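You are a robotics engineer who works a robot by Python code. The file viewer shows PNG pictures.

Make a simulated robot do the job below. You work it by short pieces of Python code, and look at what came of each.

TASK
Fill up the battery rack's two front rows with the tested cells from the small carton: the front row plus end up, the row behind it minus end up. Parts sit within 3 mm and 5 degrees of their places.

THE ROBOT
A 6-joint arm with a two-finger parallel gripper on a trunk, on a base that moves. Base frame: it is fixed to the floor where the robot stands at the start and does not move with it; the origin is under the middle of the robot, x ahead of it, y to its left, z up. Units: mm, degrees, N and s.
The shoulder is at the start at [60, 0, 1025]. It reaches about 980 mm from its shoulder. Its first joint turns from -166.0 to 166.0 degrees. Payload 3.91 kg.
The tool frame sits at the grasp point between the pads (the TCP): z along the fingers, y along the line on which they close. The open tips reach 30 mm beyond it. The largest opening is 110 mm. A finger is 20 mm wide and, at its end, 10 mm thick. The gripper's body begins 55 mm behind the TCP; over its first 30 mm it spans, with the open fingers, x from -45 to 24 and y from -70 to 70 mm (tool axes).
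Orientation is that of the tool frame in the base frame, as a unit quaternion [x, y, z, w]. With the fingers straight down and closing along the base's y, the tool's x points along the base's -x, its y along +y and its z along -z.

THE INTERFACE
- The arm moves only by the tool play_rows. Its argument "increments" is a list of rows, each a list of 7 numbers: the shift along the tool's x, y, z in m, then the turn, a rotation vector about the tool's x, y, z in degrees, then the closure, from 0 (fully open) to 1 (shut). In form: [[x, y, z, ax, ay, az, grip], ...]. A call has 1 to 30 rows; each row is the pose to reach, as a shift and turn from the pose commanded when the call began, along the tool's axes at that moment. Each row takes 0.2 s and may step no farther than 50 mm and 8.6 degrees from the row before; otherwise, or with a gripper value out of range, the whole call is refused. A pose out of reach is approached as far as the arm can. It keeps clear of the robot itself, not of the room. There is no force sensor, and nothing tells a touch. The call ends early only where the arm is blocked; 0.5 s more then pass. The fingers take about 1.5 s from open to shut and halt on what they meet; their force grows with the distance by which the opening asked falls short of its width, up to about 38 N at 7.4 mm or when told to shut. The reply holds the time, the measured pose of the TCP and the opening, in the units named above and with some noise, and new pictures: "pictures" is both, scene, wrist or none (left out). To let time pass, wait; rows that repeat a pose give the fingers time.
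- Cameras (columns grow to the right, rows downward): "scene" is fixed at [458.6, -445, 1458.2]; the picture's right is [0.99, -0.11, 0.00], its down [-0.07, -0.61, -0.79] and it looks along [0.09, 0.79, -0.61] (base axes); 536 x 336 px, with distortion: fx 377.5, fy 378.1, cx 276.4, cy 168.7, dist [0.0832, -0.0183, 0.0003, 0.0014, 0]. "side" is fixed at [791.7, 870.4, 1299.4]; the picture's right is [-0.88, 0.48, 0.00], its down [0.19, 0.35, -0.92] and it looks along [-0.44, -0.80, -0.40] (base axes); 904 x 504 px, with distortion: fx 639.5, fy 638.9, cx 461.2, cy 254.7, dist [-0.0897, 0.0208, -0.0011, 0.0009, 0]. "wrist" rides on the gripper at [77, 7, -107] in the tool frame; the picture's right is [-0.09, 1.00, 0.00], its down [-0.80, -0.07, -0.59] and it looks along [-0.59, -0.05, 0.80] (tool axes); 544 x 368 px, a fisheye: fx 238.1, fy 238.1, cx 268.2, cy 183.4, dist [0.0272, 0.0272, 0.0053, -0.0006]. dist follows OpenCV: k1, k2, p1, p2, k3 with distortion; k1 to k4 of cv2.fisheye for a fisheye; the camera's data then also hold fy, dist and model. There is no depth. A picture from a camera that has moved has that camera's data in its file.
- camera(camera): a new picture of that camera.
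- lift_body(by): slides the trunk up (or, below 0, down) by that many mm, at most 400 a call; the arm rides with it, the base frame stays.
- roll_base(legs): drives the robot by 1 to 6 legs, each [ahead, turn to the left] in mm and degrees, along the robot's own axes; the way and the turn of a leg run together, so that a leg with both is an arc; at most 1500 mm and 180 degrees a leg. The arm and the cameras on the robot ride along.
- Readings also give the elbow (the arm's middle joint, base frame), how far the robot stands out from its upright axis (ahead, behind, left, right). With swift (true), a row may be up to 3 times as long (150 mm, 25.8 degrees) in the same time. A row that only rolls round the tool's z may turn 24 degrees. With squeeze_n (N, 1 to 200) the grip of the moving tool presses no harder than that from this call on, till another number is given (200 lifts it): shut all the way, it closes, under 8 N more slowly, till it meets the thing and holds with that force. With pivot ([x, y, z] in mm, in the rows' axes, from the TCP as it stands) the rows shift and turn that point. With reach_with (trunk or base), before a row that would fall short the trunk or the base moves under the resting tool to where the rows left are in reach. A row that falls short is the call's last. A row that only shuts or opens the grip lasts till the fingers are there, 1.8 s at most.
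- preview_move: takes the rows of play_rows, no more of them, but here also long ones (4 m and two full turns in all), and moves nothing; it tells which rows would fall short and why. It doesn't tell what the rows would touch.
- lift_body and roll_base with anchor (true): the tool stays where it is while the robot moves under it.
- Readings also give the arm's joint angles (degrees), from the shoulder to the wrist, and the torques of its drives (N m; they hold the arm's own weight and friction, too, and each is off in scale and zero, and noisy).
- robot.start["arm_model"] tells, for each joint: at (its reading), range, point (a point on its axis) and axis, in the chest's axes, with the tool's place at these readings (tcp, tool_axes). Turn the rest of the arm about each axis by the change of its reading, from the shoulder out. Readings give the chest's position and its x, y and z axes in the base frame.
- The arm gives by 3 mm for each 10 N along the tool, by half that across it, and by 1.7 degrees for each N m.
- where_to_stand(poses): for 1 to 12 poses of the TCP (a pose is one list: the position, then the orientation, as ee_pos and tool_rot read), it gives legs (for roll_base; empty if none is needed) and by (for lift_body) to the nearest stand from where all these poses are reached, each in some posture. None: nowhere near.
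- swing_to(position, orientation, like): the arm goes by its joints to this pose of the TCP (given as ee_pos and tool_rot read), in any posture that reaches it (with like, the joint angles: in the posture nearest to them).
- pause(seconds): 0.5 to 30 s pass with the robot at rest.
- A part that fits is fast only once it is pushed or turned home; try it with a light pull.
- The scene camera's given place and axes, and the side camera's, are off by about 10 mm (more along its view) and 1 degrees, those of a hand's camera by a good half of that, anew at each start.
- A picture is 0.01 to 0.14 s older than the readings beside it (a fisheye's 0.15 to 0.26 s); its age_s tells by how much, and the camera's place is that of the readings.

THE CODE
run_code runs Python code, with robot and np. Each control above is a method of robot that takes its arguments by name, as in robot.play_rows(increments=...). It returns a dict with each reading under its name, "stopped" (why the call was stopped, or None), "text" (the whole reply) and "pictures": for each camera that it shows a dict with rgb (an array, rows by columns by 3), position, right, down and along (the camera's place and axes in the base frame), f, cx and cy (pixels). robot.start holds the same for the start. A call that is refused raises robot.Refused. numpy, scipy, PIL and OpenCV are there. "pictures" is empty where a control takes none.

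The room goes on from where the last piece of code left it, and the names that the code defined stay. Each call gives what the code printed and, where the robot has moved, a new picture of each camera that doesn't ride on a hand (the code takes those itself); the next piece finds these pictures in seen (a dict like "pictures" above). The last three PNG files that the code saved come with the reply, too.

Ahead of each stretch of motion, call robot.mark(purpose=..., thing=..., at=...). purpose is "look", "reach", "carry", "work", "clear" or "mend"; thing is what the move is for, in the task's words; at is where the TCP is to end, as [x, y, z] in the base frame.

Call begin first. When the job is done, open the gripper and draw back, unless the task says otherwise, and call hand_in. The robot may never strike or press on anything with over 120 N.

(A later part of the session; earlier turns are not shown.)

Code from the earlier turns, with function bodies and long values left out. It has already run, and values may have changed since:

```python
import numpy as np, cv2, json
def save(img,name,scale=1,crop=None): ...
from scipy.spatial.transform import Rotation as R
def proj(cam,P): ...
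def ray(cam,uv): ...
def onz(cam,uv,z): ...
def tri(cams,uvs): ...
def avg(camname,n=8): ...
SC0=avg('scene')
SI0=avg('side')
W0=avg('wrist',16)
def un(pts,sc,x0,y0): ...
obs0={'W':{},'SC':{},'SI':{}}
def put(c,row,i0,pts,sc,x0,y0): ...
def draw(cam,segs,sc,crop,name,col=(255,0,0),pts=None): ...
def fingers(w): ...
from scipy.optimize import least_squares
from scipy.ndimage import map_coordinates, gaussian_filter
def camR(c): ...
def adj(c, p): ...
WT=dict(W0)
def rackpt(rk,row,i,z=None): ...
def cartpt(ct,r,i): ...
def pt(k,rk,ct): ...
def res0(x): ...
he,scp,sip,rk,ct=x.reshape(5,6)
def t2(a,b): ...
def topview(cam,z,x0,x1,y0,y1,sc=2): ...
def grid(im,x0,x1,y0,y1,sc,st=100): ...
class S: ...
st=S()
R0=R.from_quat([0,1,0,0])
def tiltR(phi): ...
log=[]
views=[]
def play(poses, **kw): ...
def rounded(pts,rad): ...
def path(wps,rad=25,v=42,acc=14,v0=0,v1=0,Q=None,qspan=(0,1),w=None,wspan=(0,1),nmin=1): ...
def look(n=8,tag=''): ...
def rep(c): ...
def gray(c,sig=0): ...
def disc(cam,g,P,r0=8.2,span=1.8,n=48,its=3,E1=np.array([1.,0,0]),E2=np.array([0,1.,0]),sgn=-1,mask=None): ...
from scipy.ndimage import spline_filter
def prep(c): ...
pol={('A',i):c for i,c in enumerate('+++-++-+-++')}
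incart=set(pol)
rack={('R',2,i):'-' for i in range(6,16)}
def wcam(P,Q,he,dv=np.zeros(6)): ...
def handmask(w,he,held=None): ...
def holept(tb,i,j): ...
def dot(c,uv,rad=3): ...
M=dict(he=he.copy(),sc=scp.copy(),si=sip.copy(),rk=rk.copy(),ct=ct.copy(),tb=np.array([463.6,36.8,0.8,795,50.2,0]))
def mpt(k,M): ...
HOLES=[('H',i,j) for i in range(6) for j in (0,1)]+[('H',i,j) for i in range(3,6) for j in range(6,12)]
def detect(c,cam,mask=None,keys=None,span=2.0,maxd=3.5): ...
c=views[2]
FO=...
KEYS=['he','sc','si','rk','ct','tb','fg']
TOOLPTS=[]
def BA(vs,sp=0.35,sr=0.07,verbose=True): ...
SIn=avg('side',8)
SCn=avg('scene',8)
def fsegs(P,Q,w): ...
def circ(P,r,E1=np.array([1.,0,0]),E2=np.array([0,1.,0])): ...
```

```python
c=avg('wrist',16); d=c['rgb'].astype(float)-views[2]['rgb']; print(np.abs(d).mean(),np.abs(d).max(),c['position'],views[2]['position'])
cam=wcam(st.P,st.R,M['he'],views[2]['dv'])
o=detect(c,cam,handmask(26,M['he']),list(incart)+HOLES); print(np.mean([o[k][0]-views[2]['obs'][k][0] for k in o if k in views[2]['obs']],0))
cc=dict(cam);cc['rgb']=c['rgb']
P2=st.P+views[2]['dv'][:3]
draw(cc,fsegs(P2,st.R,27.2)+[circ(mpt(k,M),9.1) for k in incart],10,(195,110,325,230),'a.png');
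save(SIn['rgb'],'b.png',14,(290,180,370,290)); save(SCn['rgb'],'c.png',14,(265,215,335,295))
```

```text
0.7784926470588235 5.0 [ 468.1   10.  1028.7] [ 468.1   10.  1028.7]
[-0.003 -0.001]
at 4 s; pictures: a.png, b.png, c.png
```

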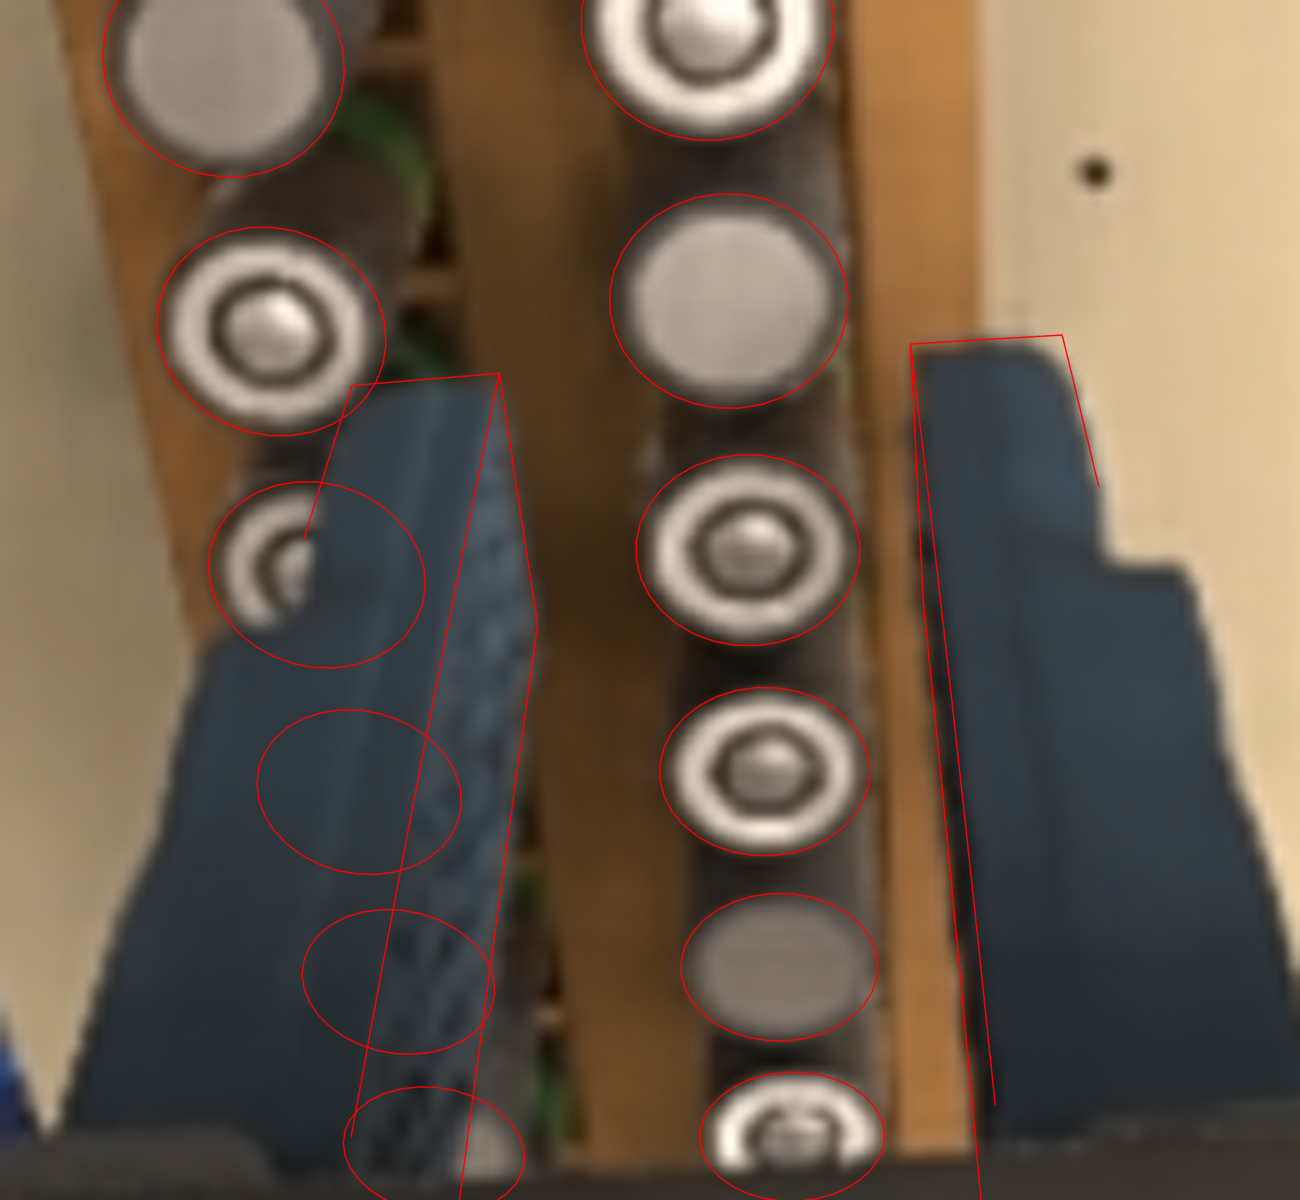

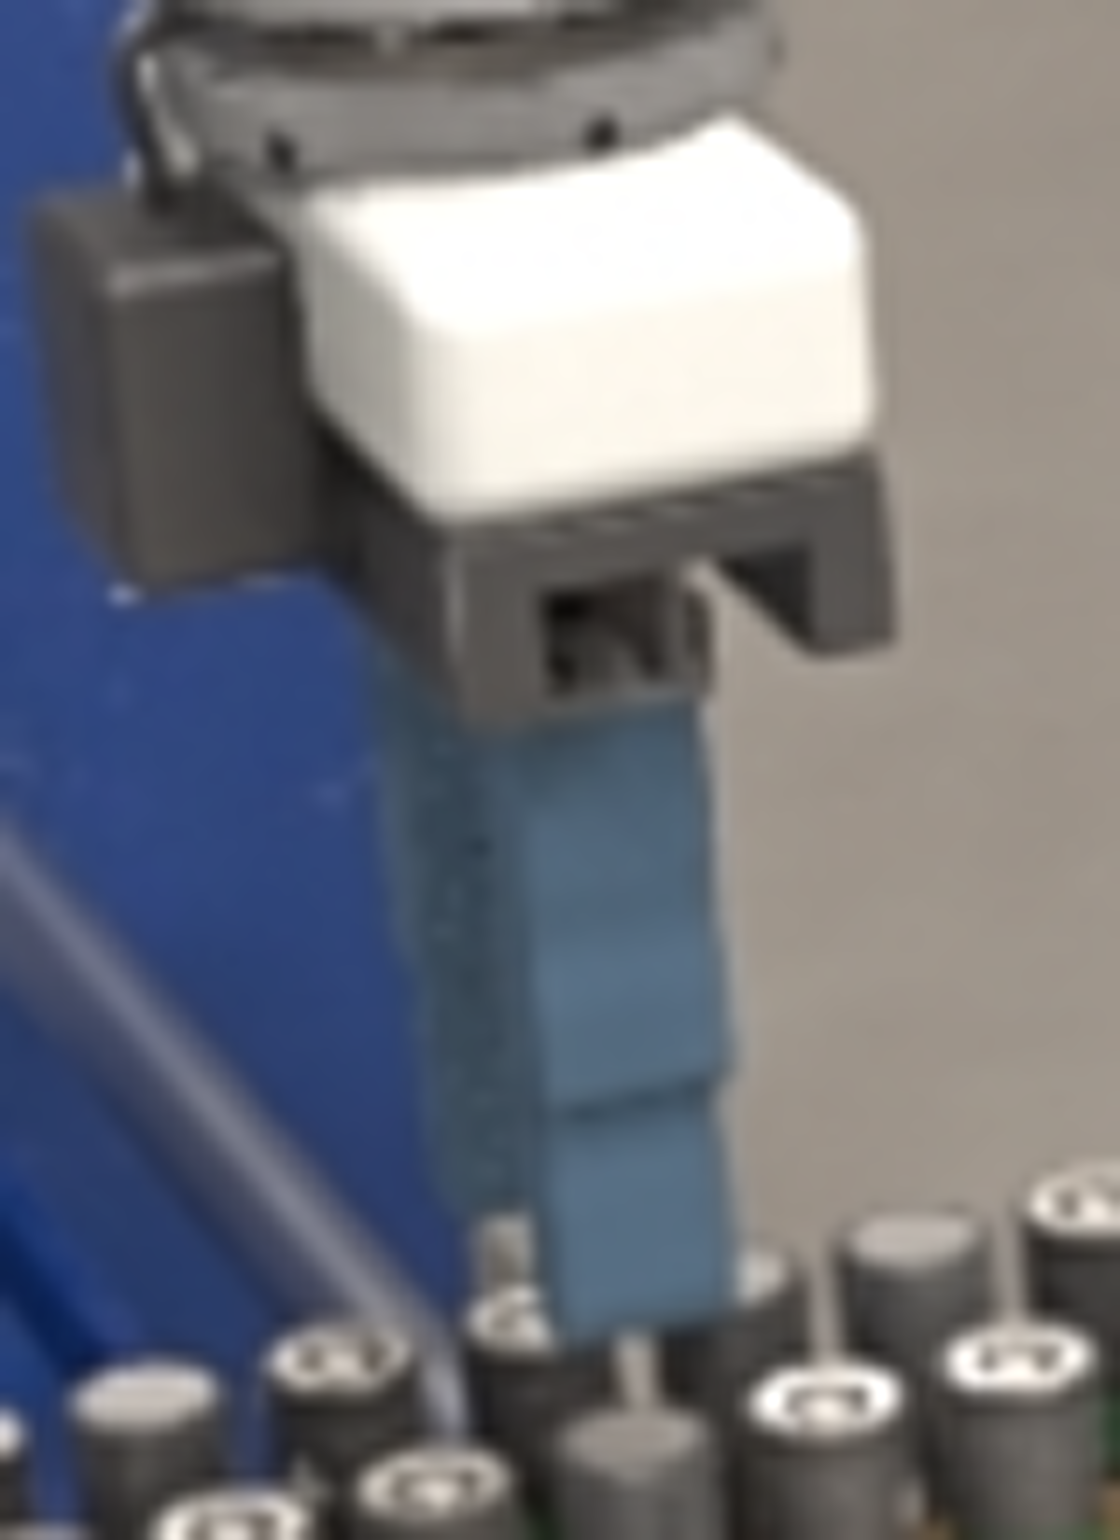

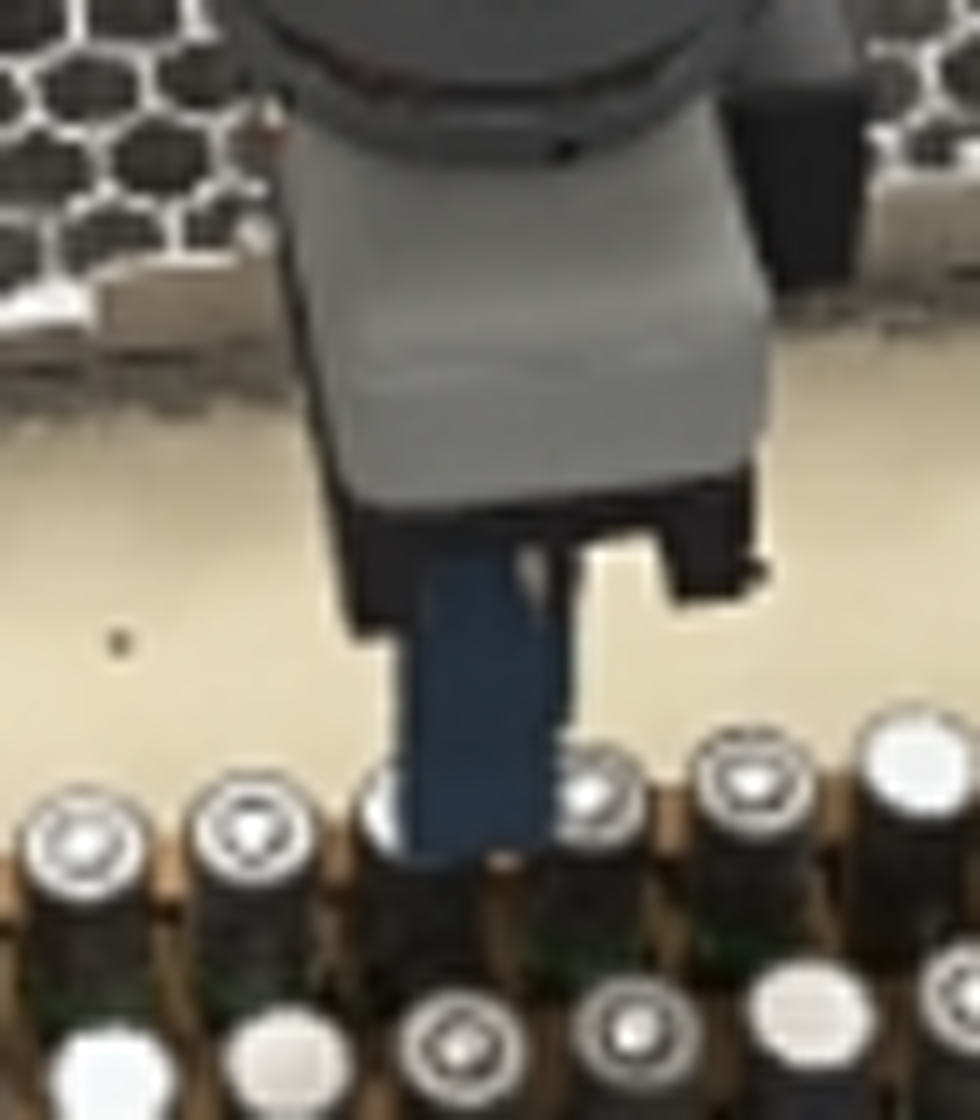

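```python
def locate(c,keys=None,held=None,sp=0.8,sr=0.15,dv0=None,span=2.0):
    # fit this view's deviation from the commanded pose
    dv=np.zeros(6) if dv0 is None else np.array(dv0,float); mask=handmask(max(c['w'],18),M['he'],held)
    keys=keys if keys is not None else list(incart)+list(rack)+HOLES
    for it in range(2):
        c['obs']=detect(c,wcam(c['cmdP'],c['cmdR'],M['he'],dv),mask,keys,span=span)
        PP=np.array([mpt(k,M) for k in c['obs']]);uv=np.array([o[0] for o in c['obs'].values()]);sg=np.array([o[1] for o in c['obs'].values()])[:,None]
        def f(d):
            e=((proj(wcam(c['cmdP'],c['cmdR'],M['he'],d),PP)-uv)/sg).ravel(); e=np.sign(e)*np.sqrt(8*(np.sqrt(1+e*e/4)-1))
            return np.r_[e,d/np.array([sp]*3+[sr]*3)]
        r=least_squares(f,dv); dv=r.x
    c['dv']=dv; cam=wcam(c['cmdP'],c['cmdR'],M['he'],dv); cam['rgb']=c['rgb']; c['cam']=cam
    e=proj(cam,PP)-uv
    print(c['tag'],'dv',dv.round(2),'n',len(PP),'rms',np.sqrt((e**2).mean()).round(2),'ee-cmd',(c['ee']-c['cmdP']).round(1),'w',c['w'])
    return cam
k=('A',3); Pc=mpt(k,M); tgt=Pc+[-0.7,0,21]-views[2]['dv'][:3]; print(Pc,tgt)
r=play(path([[tgt[0],tgt[1],900],tgt],v=14,acc=8))
c=look(tag='atA3'); cam=locate(c); save(c['rgb'],'a.png',8,(190,90,340,230))
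print('cell in tool',(R.from_rotvec(np.radians(c['dv'][3:]))*st.R).inv().apply(Pc-st.P-c['dv'][:3]))
```

```text
[542.718   2.311 865.466] [541.551   2.688 886.548]
atA3 dv [ 0.29 -0.69  2.9   0.    0.11  0.01] n 20 rms 0.13 ee-cmd [0.4 1.1 2. ] w 26.6
cell in tool [-0.918  0.31  23.978]
at 5 s; pictures: scene, side, a.png
```

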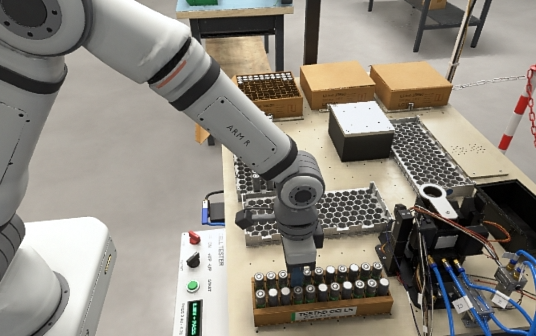

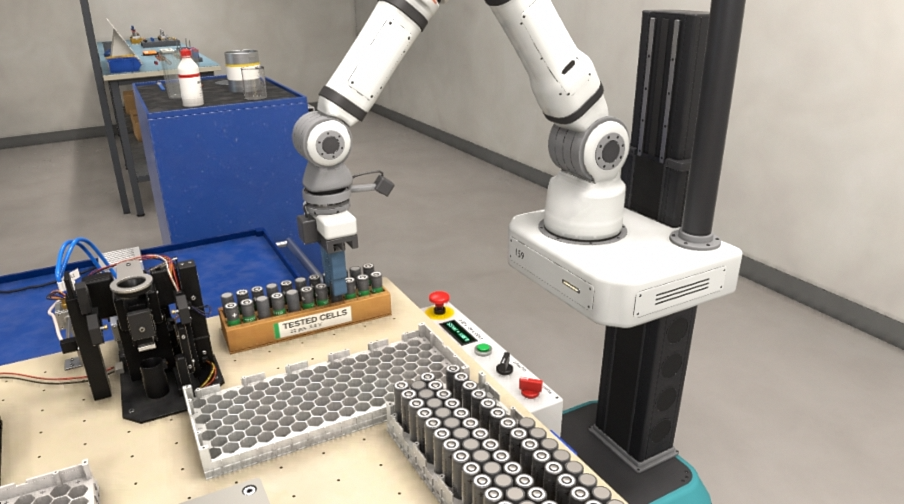

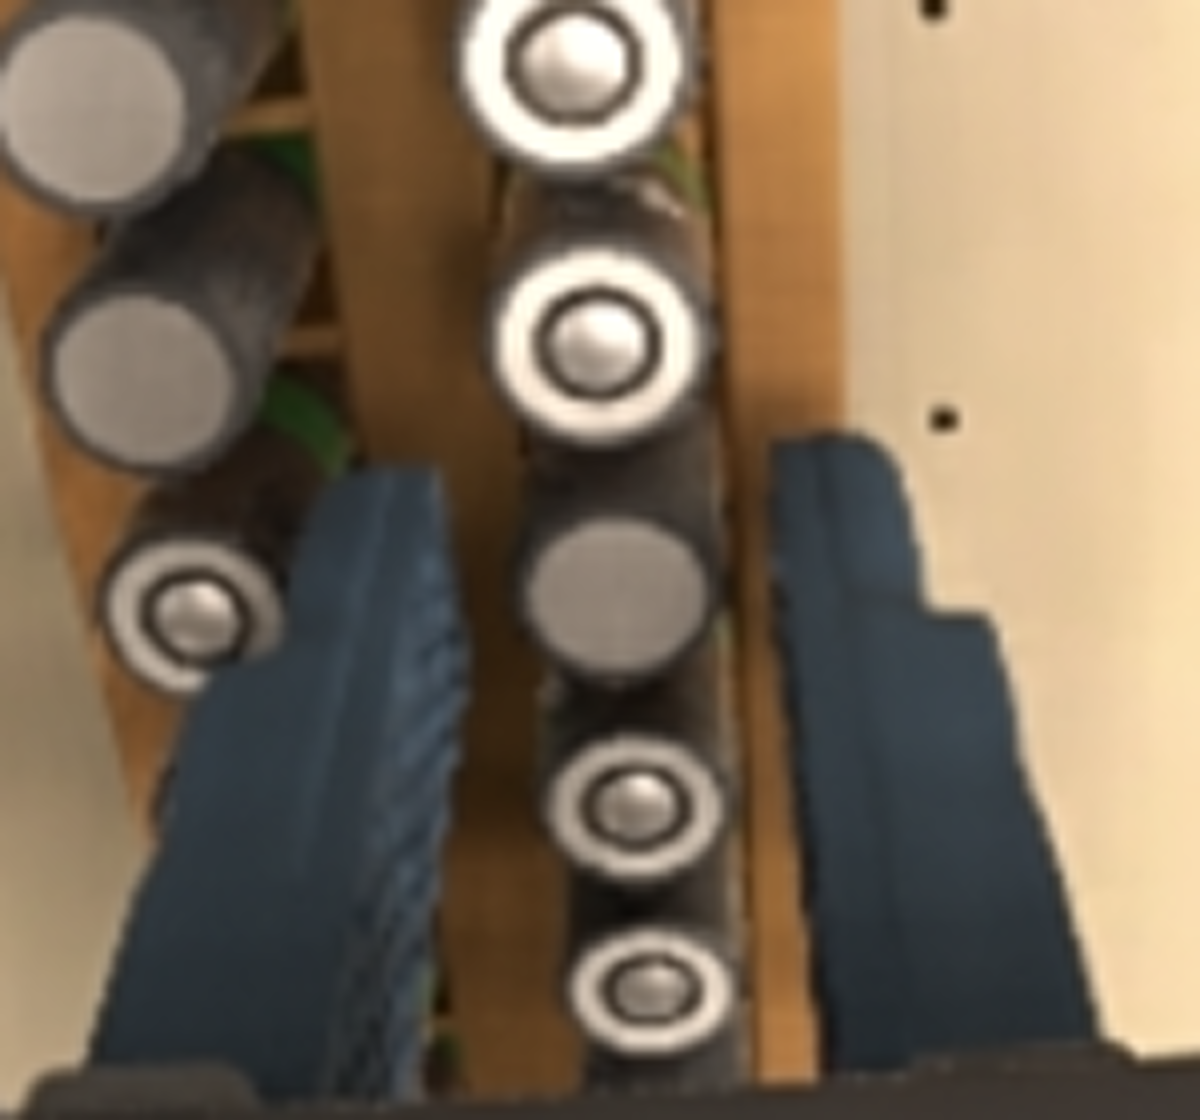

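```python
print(st.r['text'])
c=look(tag='atA3b'); cam=locate(c); print(c['position'],views[-2]['position'],c['age_s']); rep(c)
SIn=avg('side',8); SCn=avg('scene',8); P2=st.P+c['dv'][:3]
draw(adj(SIn,M['si']),fsegs(P2,st.R,27)+[circ(mpt(k,M),9.1) for k in incart],14,(300,235,380,315),'a.png');
draw(adj(SCn,M['sc']),fsegs(P2,st.R,27)+[circ(mpt(k,M),9.1) for k in incart],14,(265,245,335,305),'b.png');
```

```text
clock: 4.8
ee_pos: [542.0, 3.8, 888.5]
tool_rot: [0.0, 1.0, 0.0, -0.002]
gripper_width: 26.6
joint angles: [-0.4, 28.4, 0.0, 113.3, -0.2, 38.5, 0.5]
joint torques: [1.38, -18.86, 0.32, -5.38, 0.0, -0.05, -0.11]
elbow: [284.9, 1.8, 1359.1]
joints allow a turn about the tool's z of: [170.0, -170.0]
trunk travel left (down, up): [-450.0, 160.0]
robot x, y, heading: [-2.0, -1.6, 0.0]
stands out: [590.0, 260.0, 263.0, 263.0]
chest position: [-0.3, 0.7, 1024.8]
chest axes: [[1.0, 0.0, -0.0002], [0.0, 1.0, -0.0001], [0.0002, 0.0001, 1.0]]
atA3b dv [ 0.29 -0.69  2.9   0.    0.11  0.01] n 20 rms 0.13 ee-cmd [0.4 1.1 2. ] w 26.6
[465.3  10.8 994.5] [465.3  10.8 994.5] 0.237
atA3b cmd [541.55   2.69 886.55] ee-cmd [0.45 1.11 1.95] cam-cmd [0.38 0.79 0.71] rot ee [0.   0.23 0.  ] rot cam [-0.05  0.18 -0.17] w 26.6
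at 5 s; pictures: a.png, b.png
```

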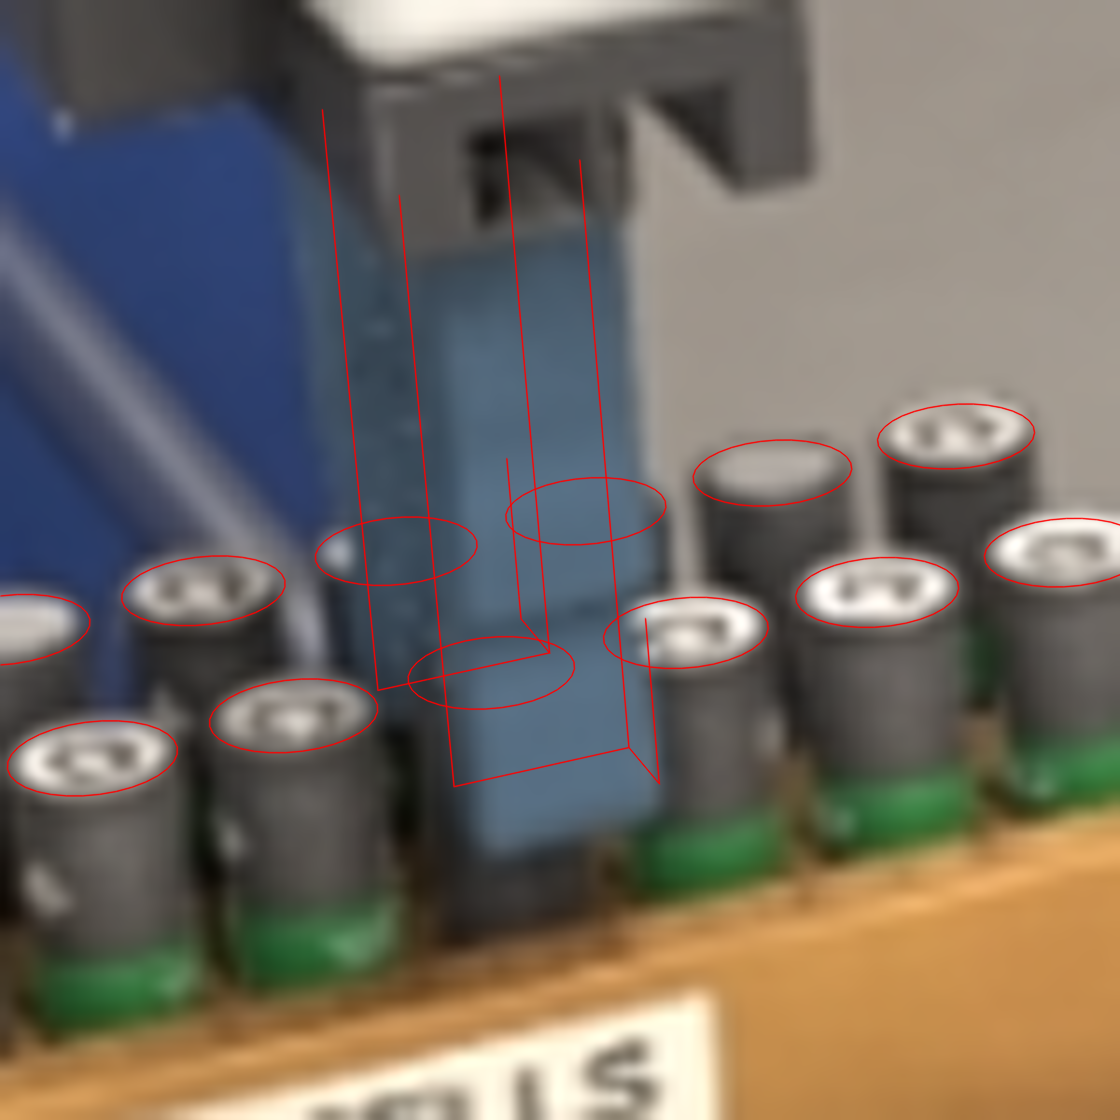

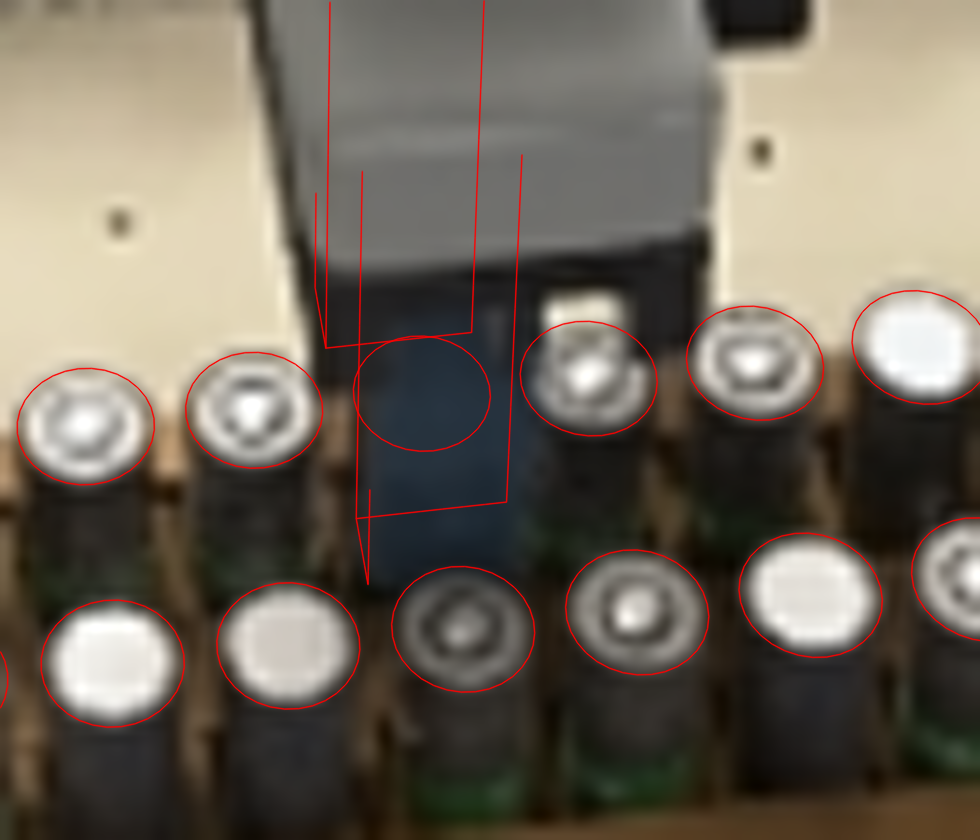

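```python
views.pop()
def grip(w,**kw): return play([(st.P.copy(),st.R,w)],**kw)
r=grip(11); print(r['text'])
c=look(tag='gripA3'); incart.discard(('A',3)); cam=locate(c); rep(c); save(c['rgb'],'a.png',8,(190,90,340,230))
d=disc(cam,prep(c),Pc,r0=7.4); print(d, d[0]-Pc)
print([ (l[3]['clock']) for l in log])
```

```text
clock: 5.6
ee_pos: [542.1, 3.8, 888.3]
tool_rot: [0.0, 1.0, 0.0, -0.003]
gripper_width: 17.3
joint angles: [-0.4, 28.4, 0.0, 113.3, -0.1, 38.6, 0.5]
joint torques: [1.31, -18.13, 0.33, -5.79, 0.03, 0.06, -0.09]
elbow: [284.8, 1.1, 1357.7]
joints allow a turn about the tool's z of: [170.0, -170.0]
trunk travel left (down, up): [-450.0, 160.0]
robot x, y, heading: [-2.0, -1.6, 0.0]
stands out: [590.0, 260.0, 263.0, 263.0]
chest position: [-0.4, 0.6, 1024.9]
chest axes: [[1.0, 0.0, -0.0001], [0.0, 1.0, 0.0], [0.0001, 0.0, 1.0]]
gripA3 dv [-0.38  0.42 -0.35 -0.03  0.13  0.05] n 17 rms 0.13 ee-cmd [0.5 1.1 1.8] w 17.3
gripA3 cmd [541.55   2.69 886.55] ee-cmd [0.55 1.11 1.75] cam-cmd [0.42 0.72 0.56] rot ee [0.   0.34 0.  ] rot cam [-0.04  0.22 -0.16] w 17.3
(array([542.758,   2.992, 865.466]), np.float64(7.237628250619003), np.float64(0.14023944266375618), np.float64(1.0)) [0.041 0.681 0.   ]
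[1.9, 3.6, 4.8, 5.6]
at 6 s; pictures: scene, side, a.png
```

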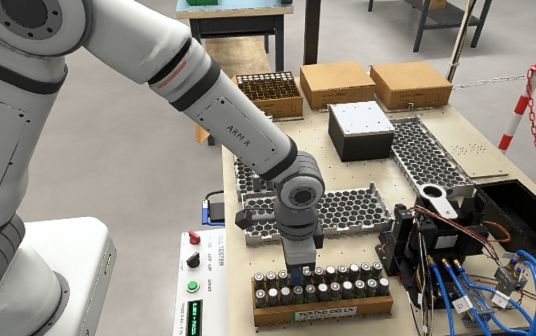

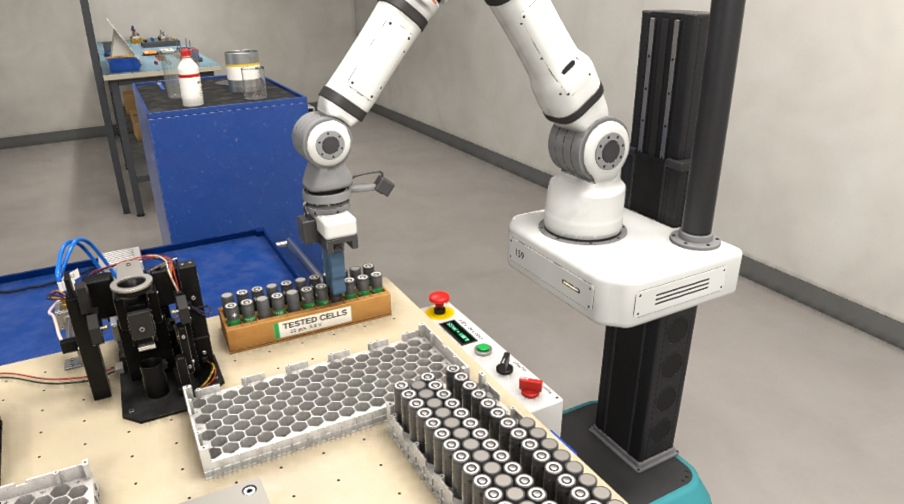

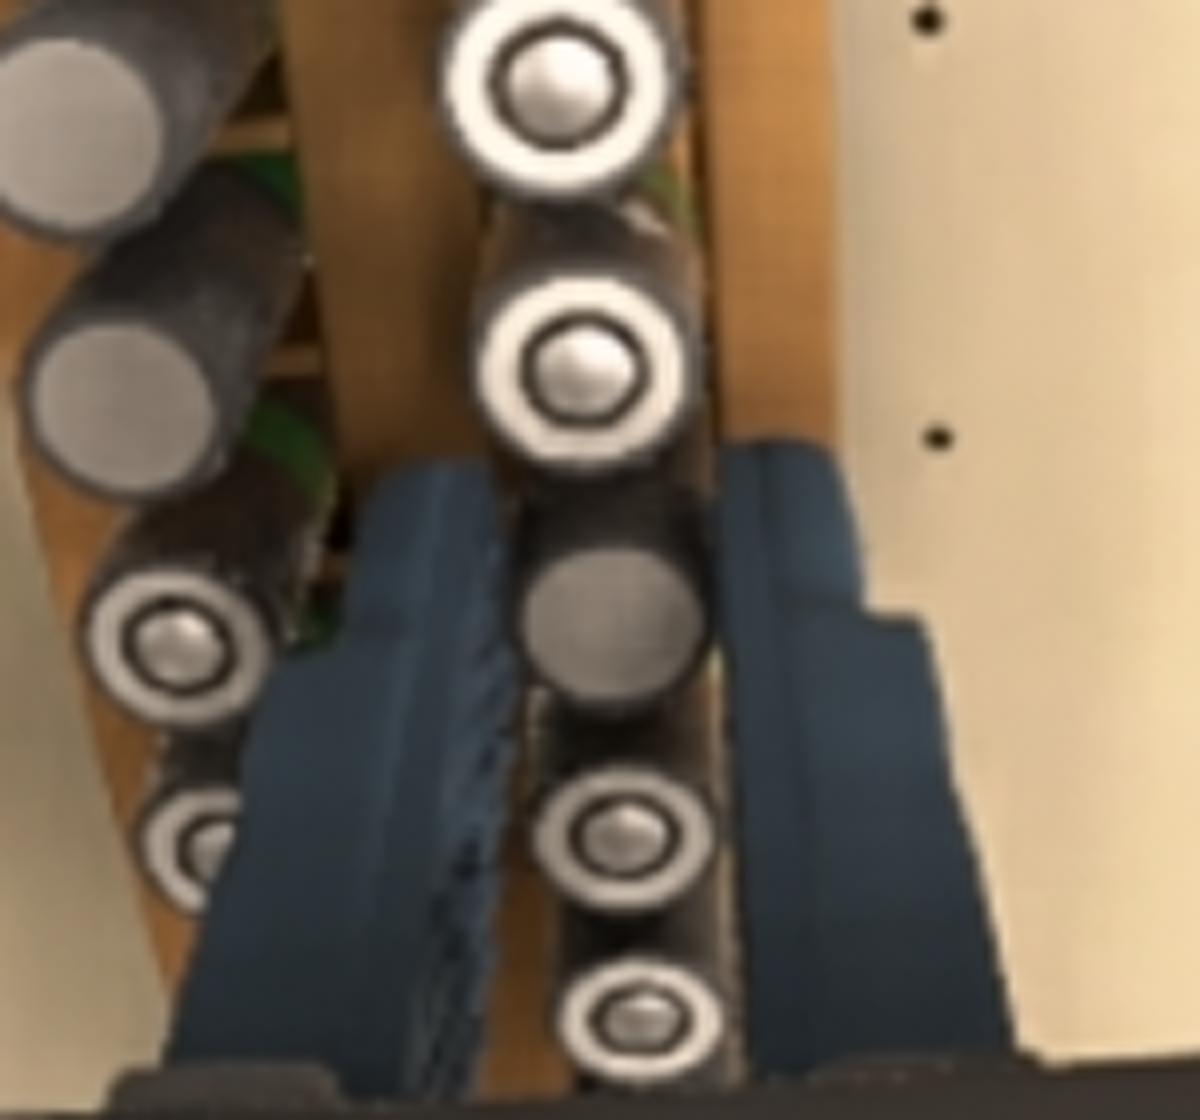

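```python
def truepose(c): return c['cmdP']+c['dv'][:3], R.from_rotvec(np.radians(c['dv'][3:]))*c['cmdR']
TP,TQ=truepose(c); held=S(); held.top=TQ.inv().apply(d[0]-TP); held.ax=TQ.inv().apply([0,0,-1.]); held.uv=proj(cam,d[0])[0]; print(held.top,held.ax,held.uv)
def heldpts():
    e1=np.cross(held.ax,[0,1,0]);e1/=np.linalg.norm(e1);e2=np.cross(held.ax,e1)
    return np.vstack([circ(held.top+held.ax*l,9.3,e1,e2) for l in (0,20,40,65)])
slot=rackpt(M['rk'],2,5); print(slot)
robot.mark(purpose='carry',thing='tested cell, minus end up, to the rack row behind the front row',at=[float(slot[0]),float(slot[1]),898.])
p0=st.P.copy()
r=play(path([[p0[0],p0[1],975],[slot[0]-3,slot[1]-4,985],[slot[0]-3,slot[1]-4,964]],rad=[40,25]))
def settle(t=0.5):
    r=robot.pause(seconds=t); st.r=r; return r
settle()
c=look(tag='overR2_5'); cam=locate(c,held=heldpts(),sp=2,sr=0.3,span=2.5); rep(c)
draw(cam,[circ(rackpt(M['rk'],rw,i,818),9.4) for rw in (1,2) for i in range(16)],4,(80,0,480,240),'a.png',pts=[o[0] for o in c['obs'].values()]);
```

```text
[-1.633 -0.113 20.73 ] [-0.002  0.     1.   ] [265.996 167.676]
[473.44  405.889 866.631]
overR2_5 dv [-1.28  0.07  0.01 -0.04 -0.06  0.05] n 55 rms 0.15 ee-cmd [ 1.4  1.1 -0.1] w 16.9
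overR2_5 cmd [470.44 401.89 964.  ] ee-cmd [ 1.36  1.11 -0.1 ] cam-cmd [ 1.28  0.11 -0.92] rot ee [0.   0.11 0.  ] rot cam [ 0.04  0.09 -0.13] w 16.9
at 10 s; pictures: scene, side, a.png
```

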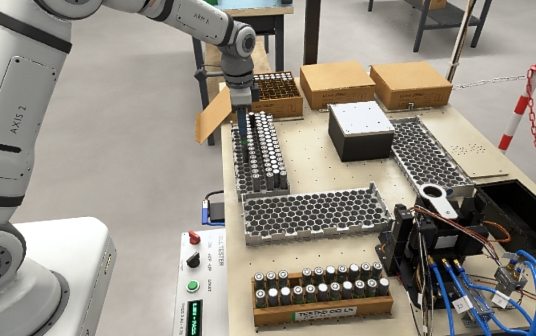

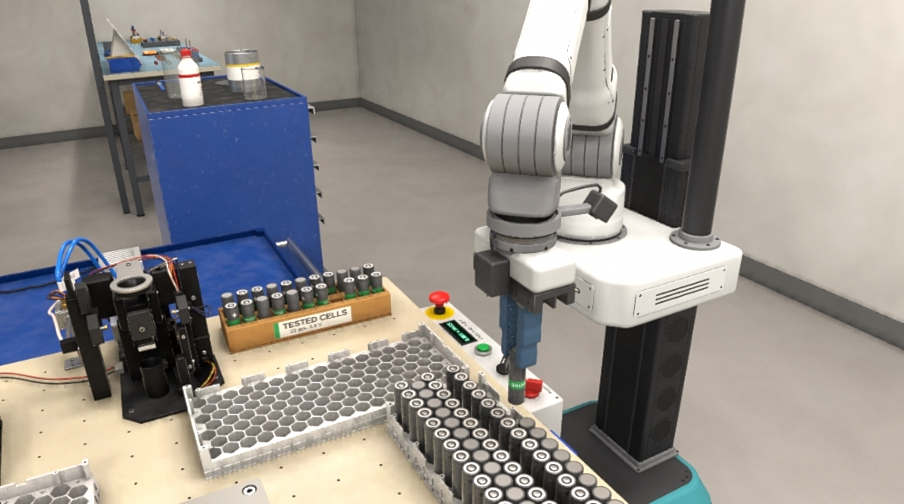

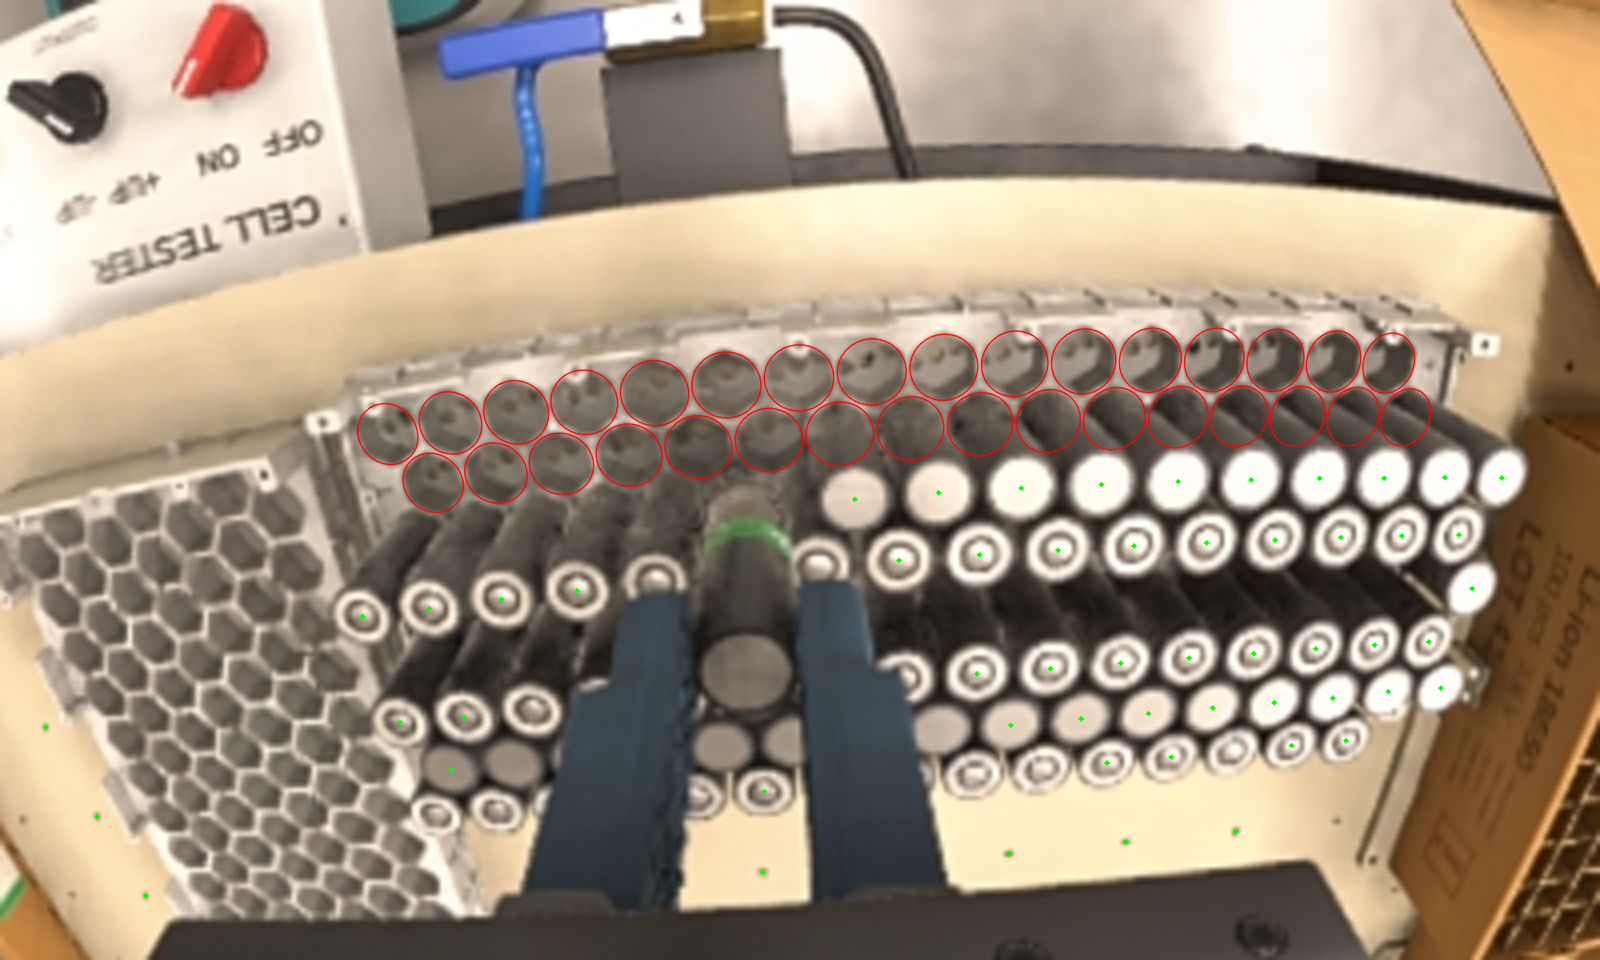

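```python
import inspect
for c_ in views: c_['sp']=np.array([.4,.4,.4,.08,.08,.08])
views[1]['sp']=np.array([3,1,3,.2,.2,.2]); views[2]['sp']=np.array([1,1,3,.15,.15,.15])
views[:]=[v for v in views if v['tag'] not in('atA3','atA3b')]
FO=[o for o in FO if o[0]!=60.2]
def BA(vs,verbose=True):
    def unpack(x):
        m={k:x[6*i:6*i+6] for i,k in enumerate(KEYS)}; return m,x[6*len(KEYS):].reshape(-1,6)
    allk=sorted({k for c in vs+[SC0,SI0] for k in c['obs']},key=str); idx={k:i for i,k in enumerate(allk)}
    for c in vs+[SC0,SI0]:
        c['_i']=[idx[k] for k in c['obs']]; c['_uv']=np.array([o[0] for o in c['obs'].values()]); c['_s']=np.array([o[1] for o in c['obs'].values()])[:,None]
    SP=np.array([c.get('sp',[.4,.4,.4,.08,.08,.08]) for c in vs])
    def f(x):
        m,dv=unpack(x); PP=np.array([mpt(k,m) for k in allk]); out=[]
        for c,d in zip(vs,dv):
            out.append(((proj(wcam(c['cmdP'],c['cmdR'],m['he'],d),PP[c['_i']])-c['_uv'])/c['_s']).ravel())
        for c,n in ((SC0,'sc'),(SI0,'si')): out.append(((proj(adj(c,m[n]),PP[c['_i']])-c['_uv'])/c['_s']).ravel())
        e=np.concatenate(out); e=np.sign(e)*np.sqrt(2*4*(np.sqrt(1+e*e/4)-1))
        t=adj(WT,m['he']); fg=m['fg']
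        fe=(proj(t,[(sx*fg[0],sy*(wd+fg[1])/2,30) for wd,sy,sx,p in FO])-[o[3] for o in FO])/np.array([[0.3,0.4 if o[2]>0 else 1.0] for o in FO])
        te=[((proj(t,p)[0]-uv)/sg).ravel() for p,uv,sg in TOOLPTS]
        return np.concatenate([e,fe.ravel(),*te,(dv/SP).ravel(),m['he']/[3,3,3,.4,.4,.4],m['sc']/[6,6,10,.7,.7,.7],m['si']/[6,6,10,.7,.7,.7],(fg-[9.5,0,0,0,0,0])/[.5,.6,1,1,1,1],[m['tb'][5]/1.0,(m['tb'][4]-50)/0.1]])
    x=np.concatenate([M[k] for k in KEYS]+[c['dv'] for c in vs])
    r=least_squares(f,x,x_scale='jac'); m,dv=unpack(r.x)
    for k in KEYS: M[k]=m[k].copy()
    cov=np.linalg.inv(r.jac.T@r.jac); sd=np.sqrt(np.diag(cov))
    for c,d in zip(vs,dv):
        c['dv']=d.copy(); c['cam']=wcam(c['cmdP'],c['cmdR'],M['he'],d); c['cam']['rgb']=c['rgb']
    if verbose:
        for i,k in enumerate(KEYS): print(k,M[k],'+-',sd[6*i:6*i+6].round(2))
        for c in vs:
            e=proj(c['cam'],[mpt(k,M) for k in c['obs']])-c['_uv']
            print(c['tag'],c['dv'].round(2),'rms',np.sqrt((e**2).mean()).round(3),len(e))
        for c,n in ((SC0,'sc'),(SI0,'si')): print(n,np.sqrt(((proj(adj(c,M[n]),[mpt(k,M) for k in c['obs']])-c['_uv'])**2).mean()).round(3))
        t=adj(WT,M['he']); print('cam in tool',t['position'])
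BA(views)
cg=views[-2]; d=disc(cg['cam'],prep(cg),mpt(('A',3),M),r0=7.4); TP,TQ=truepose(cg); held.top=TQ.inv().apply(d[0]-TP); held.ax=TQ.inv().apply([0,0,-1.]); print(held.top,held.ax,proj(cg['cam'],d[0]))
c=views[-1]; TP,TQ=truepose(c); top=TP+TQ.apply(held.top); ax=TQ.apply(held.ax)
d=disc(c['cam'],prep(c),top,r0=7.4); print(d[0]-top,d[1:],proj(c['cam'],d[0]))
def cellsegs(top,ax,cam,r=9.15,L=65):
    e1=np.cross(ax,[0.01,1,0]);e1/=np.linalg.norm(e1);e2=np.cross(ax,e1)
    v=top-cam['position']; v=v-ax*(v@ax); dd=np.linalg.norm(v); v/=dd; n=np.cross(v,ax); s_=min(r/dd,1); cc=np.sqrt(1-s_*s_)
    return [circ(top,r,e1,e2),circ(top+ax*L,r,e1,e2)]+[[top+r*(sg*n*cc-v*s_),top+ax*L+r*(sg*n*cc-v*s_)] for sg in(-1,1)]
SIn=avg('side',8); SCn=avg('scene',8); si=adj(SIn,M['si'])
draw(c['cam'],cellsegs(top,ax,c['cam']),12,(215,85,320,190),'a.png');
draw(si,cellsegs(top,ax,si)+fsegs(TP,TQ,17),12,(475,330,565,430),'b.png');
save(c['rgb'],'c.png',10,(85,70,245,140))
```

```text
he [ 2.174 -1.107 -4.824  0.42  -0.319 -0.333] +- [0.18 0.25 0.53 0.06 0.06 0.07]
sc [-0.512 -7.052 14.767 -0.561  0.417  1.006] +- [1.14 0.9  1.05 0.05 0.07 0.07]
si [-2.55   2.505  0.021  0.012  0.014  0.188] +- [1.13 0.78 1.01 0.04 0.07 0.05]
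rk [459.836 296.451   1.202 866.423  19.818  17.092] +- [0.44 0.3  0.07 0.59 0.02 0.02]
ct [475.394   3.093  -1.014 865.486  22.468  35.755] +- [0.42 0.28 0.07 0.6  0.03 0.06]
tb [462.423  36.682   0.722 797.837  50.014   0.251] +- [0.43 0.27 0.07 0.62 0.05 0.04]
fg [ 9.37   0.954  0.    -0.     0.     0.   ] +- [0.19 0.25 1.   1.   1.   1.  ]
start [ 0.3   0.01  0.06  0.07 -0.05 -0.02] rms 0.117 50
in1 [-0.97  0.09  0.28 -0.03 -0.07 -0.01] rms 0.099 54
in2 [ 0.59 -0.78  0.2  -0.04  0.07 -0.01] rms 0.092 22
gripA3 [-0.3   0.03 -0.06 -0.04  0.07  0.03] rms 0.105 17
overR2_5 [-0.1   0.03 -0.01 -0.02 -0.02  0.  ] rms 0.128 55
sc 0.119
si 0.117
cam in tool [  80.554    9.494 -110.221]
[-1.554 -0.136 20.746] [-0.001  0.001  1.   ] [[265.997 167.677]]
[0.001 0.051 0.   ] (np.float64(7.223068758654683), np.float64(0.10317688510746605), np.float64(1.0)) [[266.075 167.673]]
at 10 s; pictures: a.png, b.png, c.png
```

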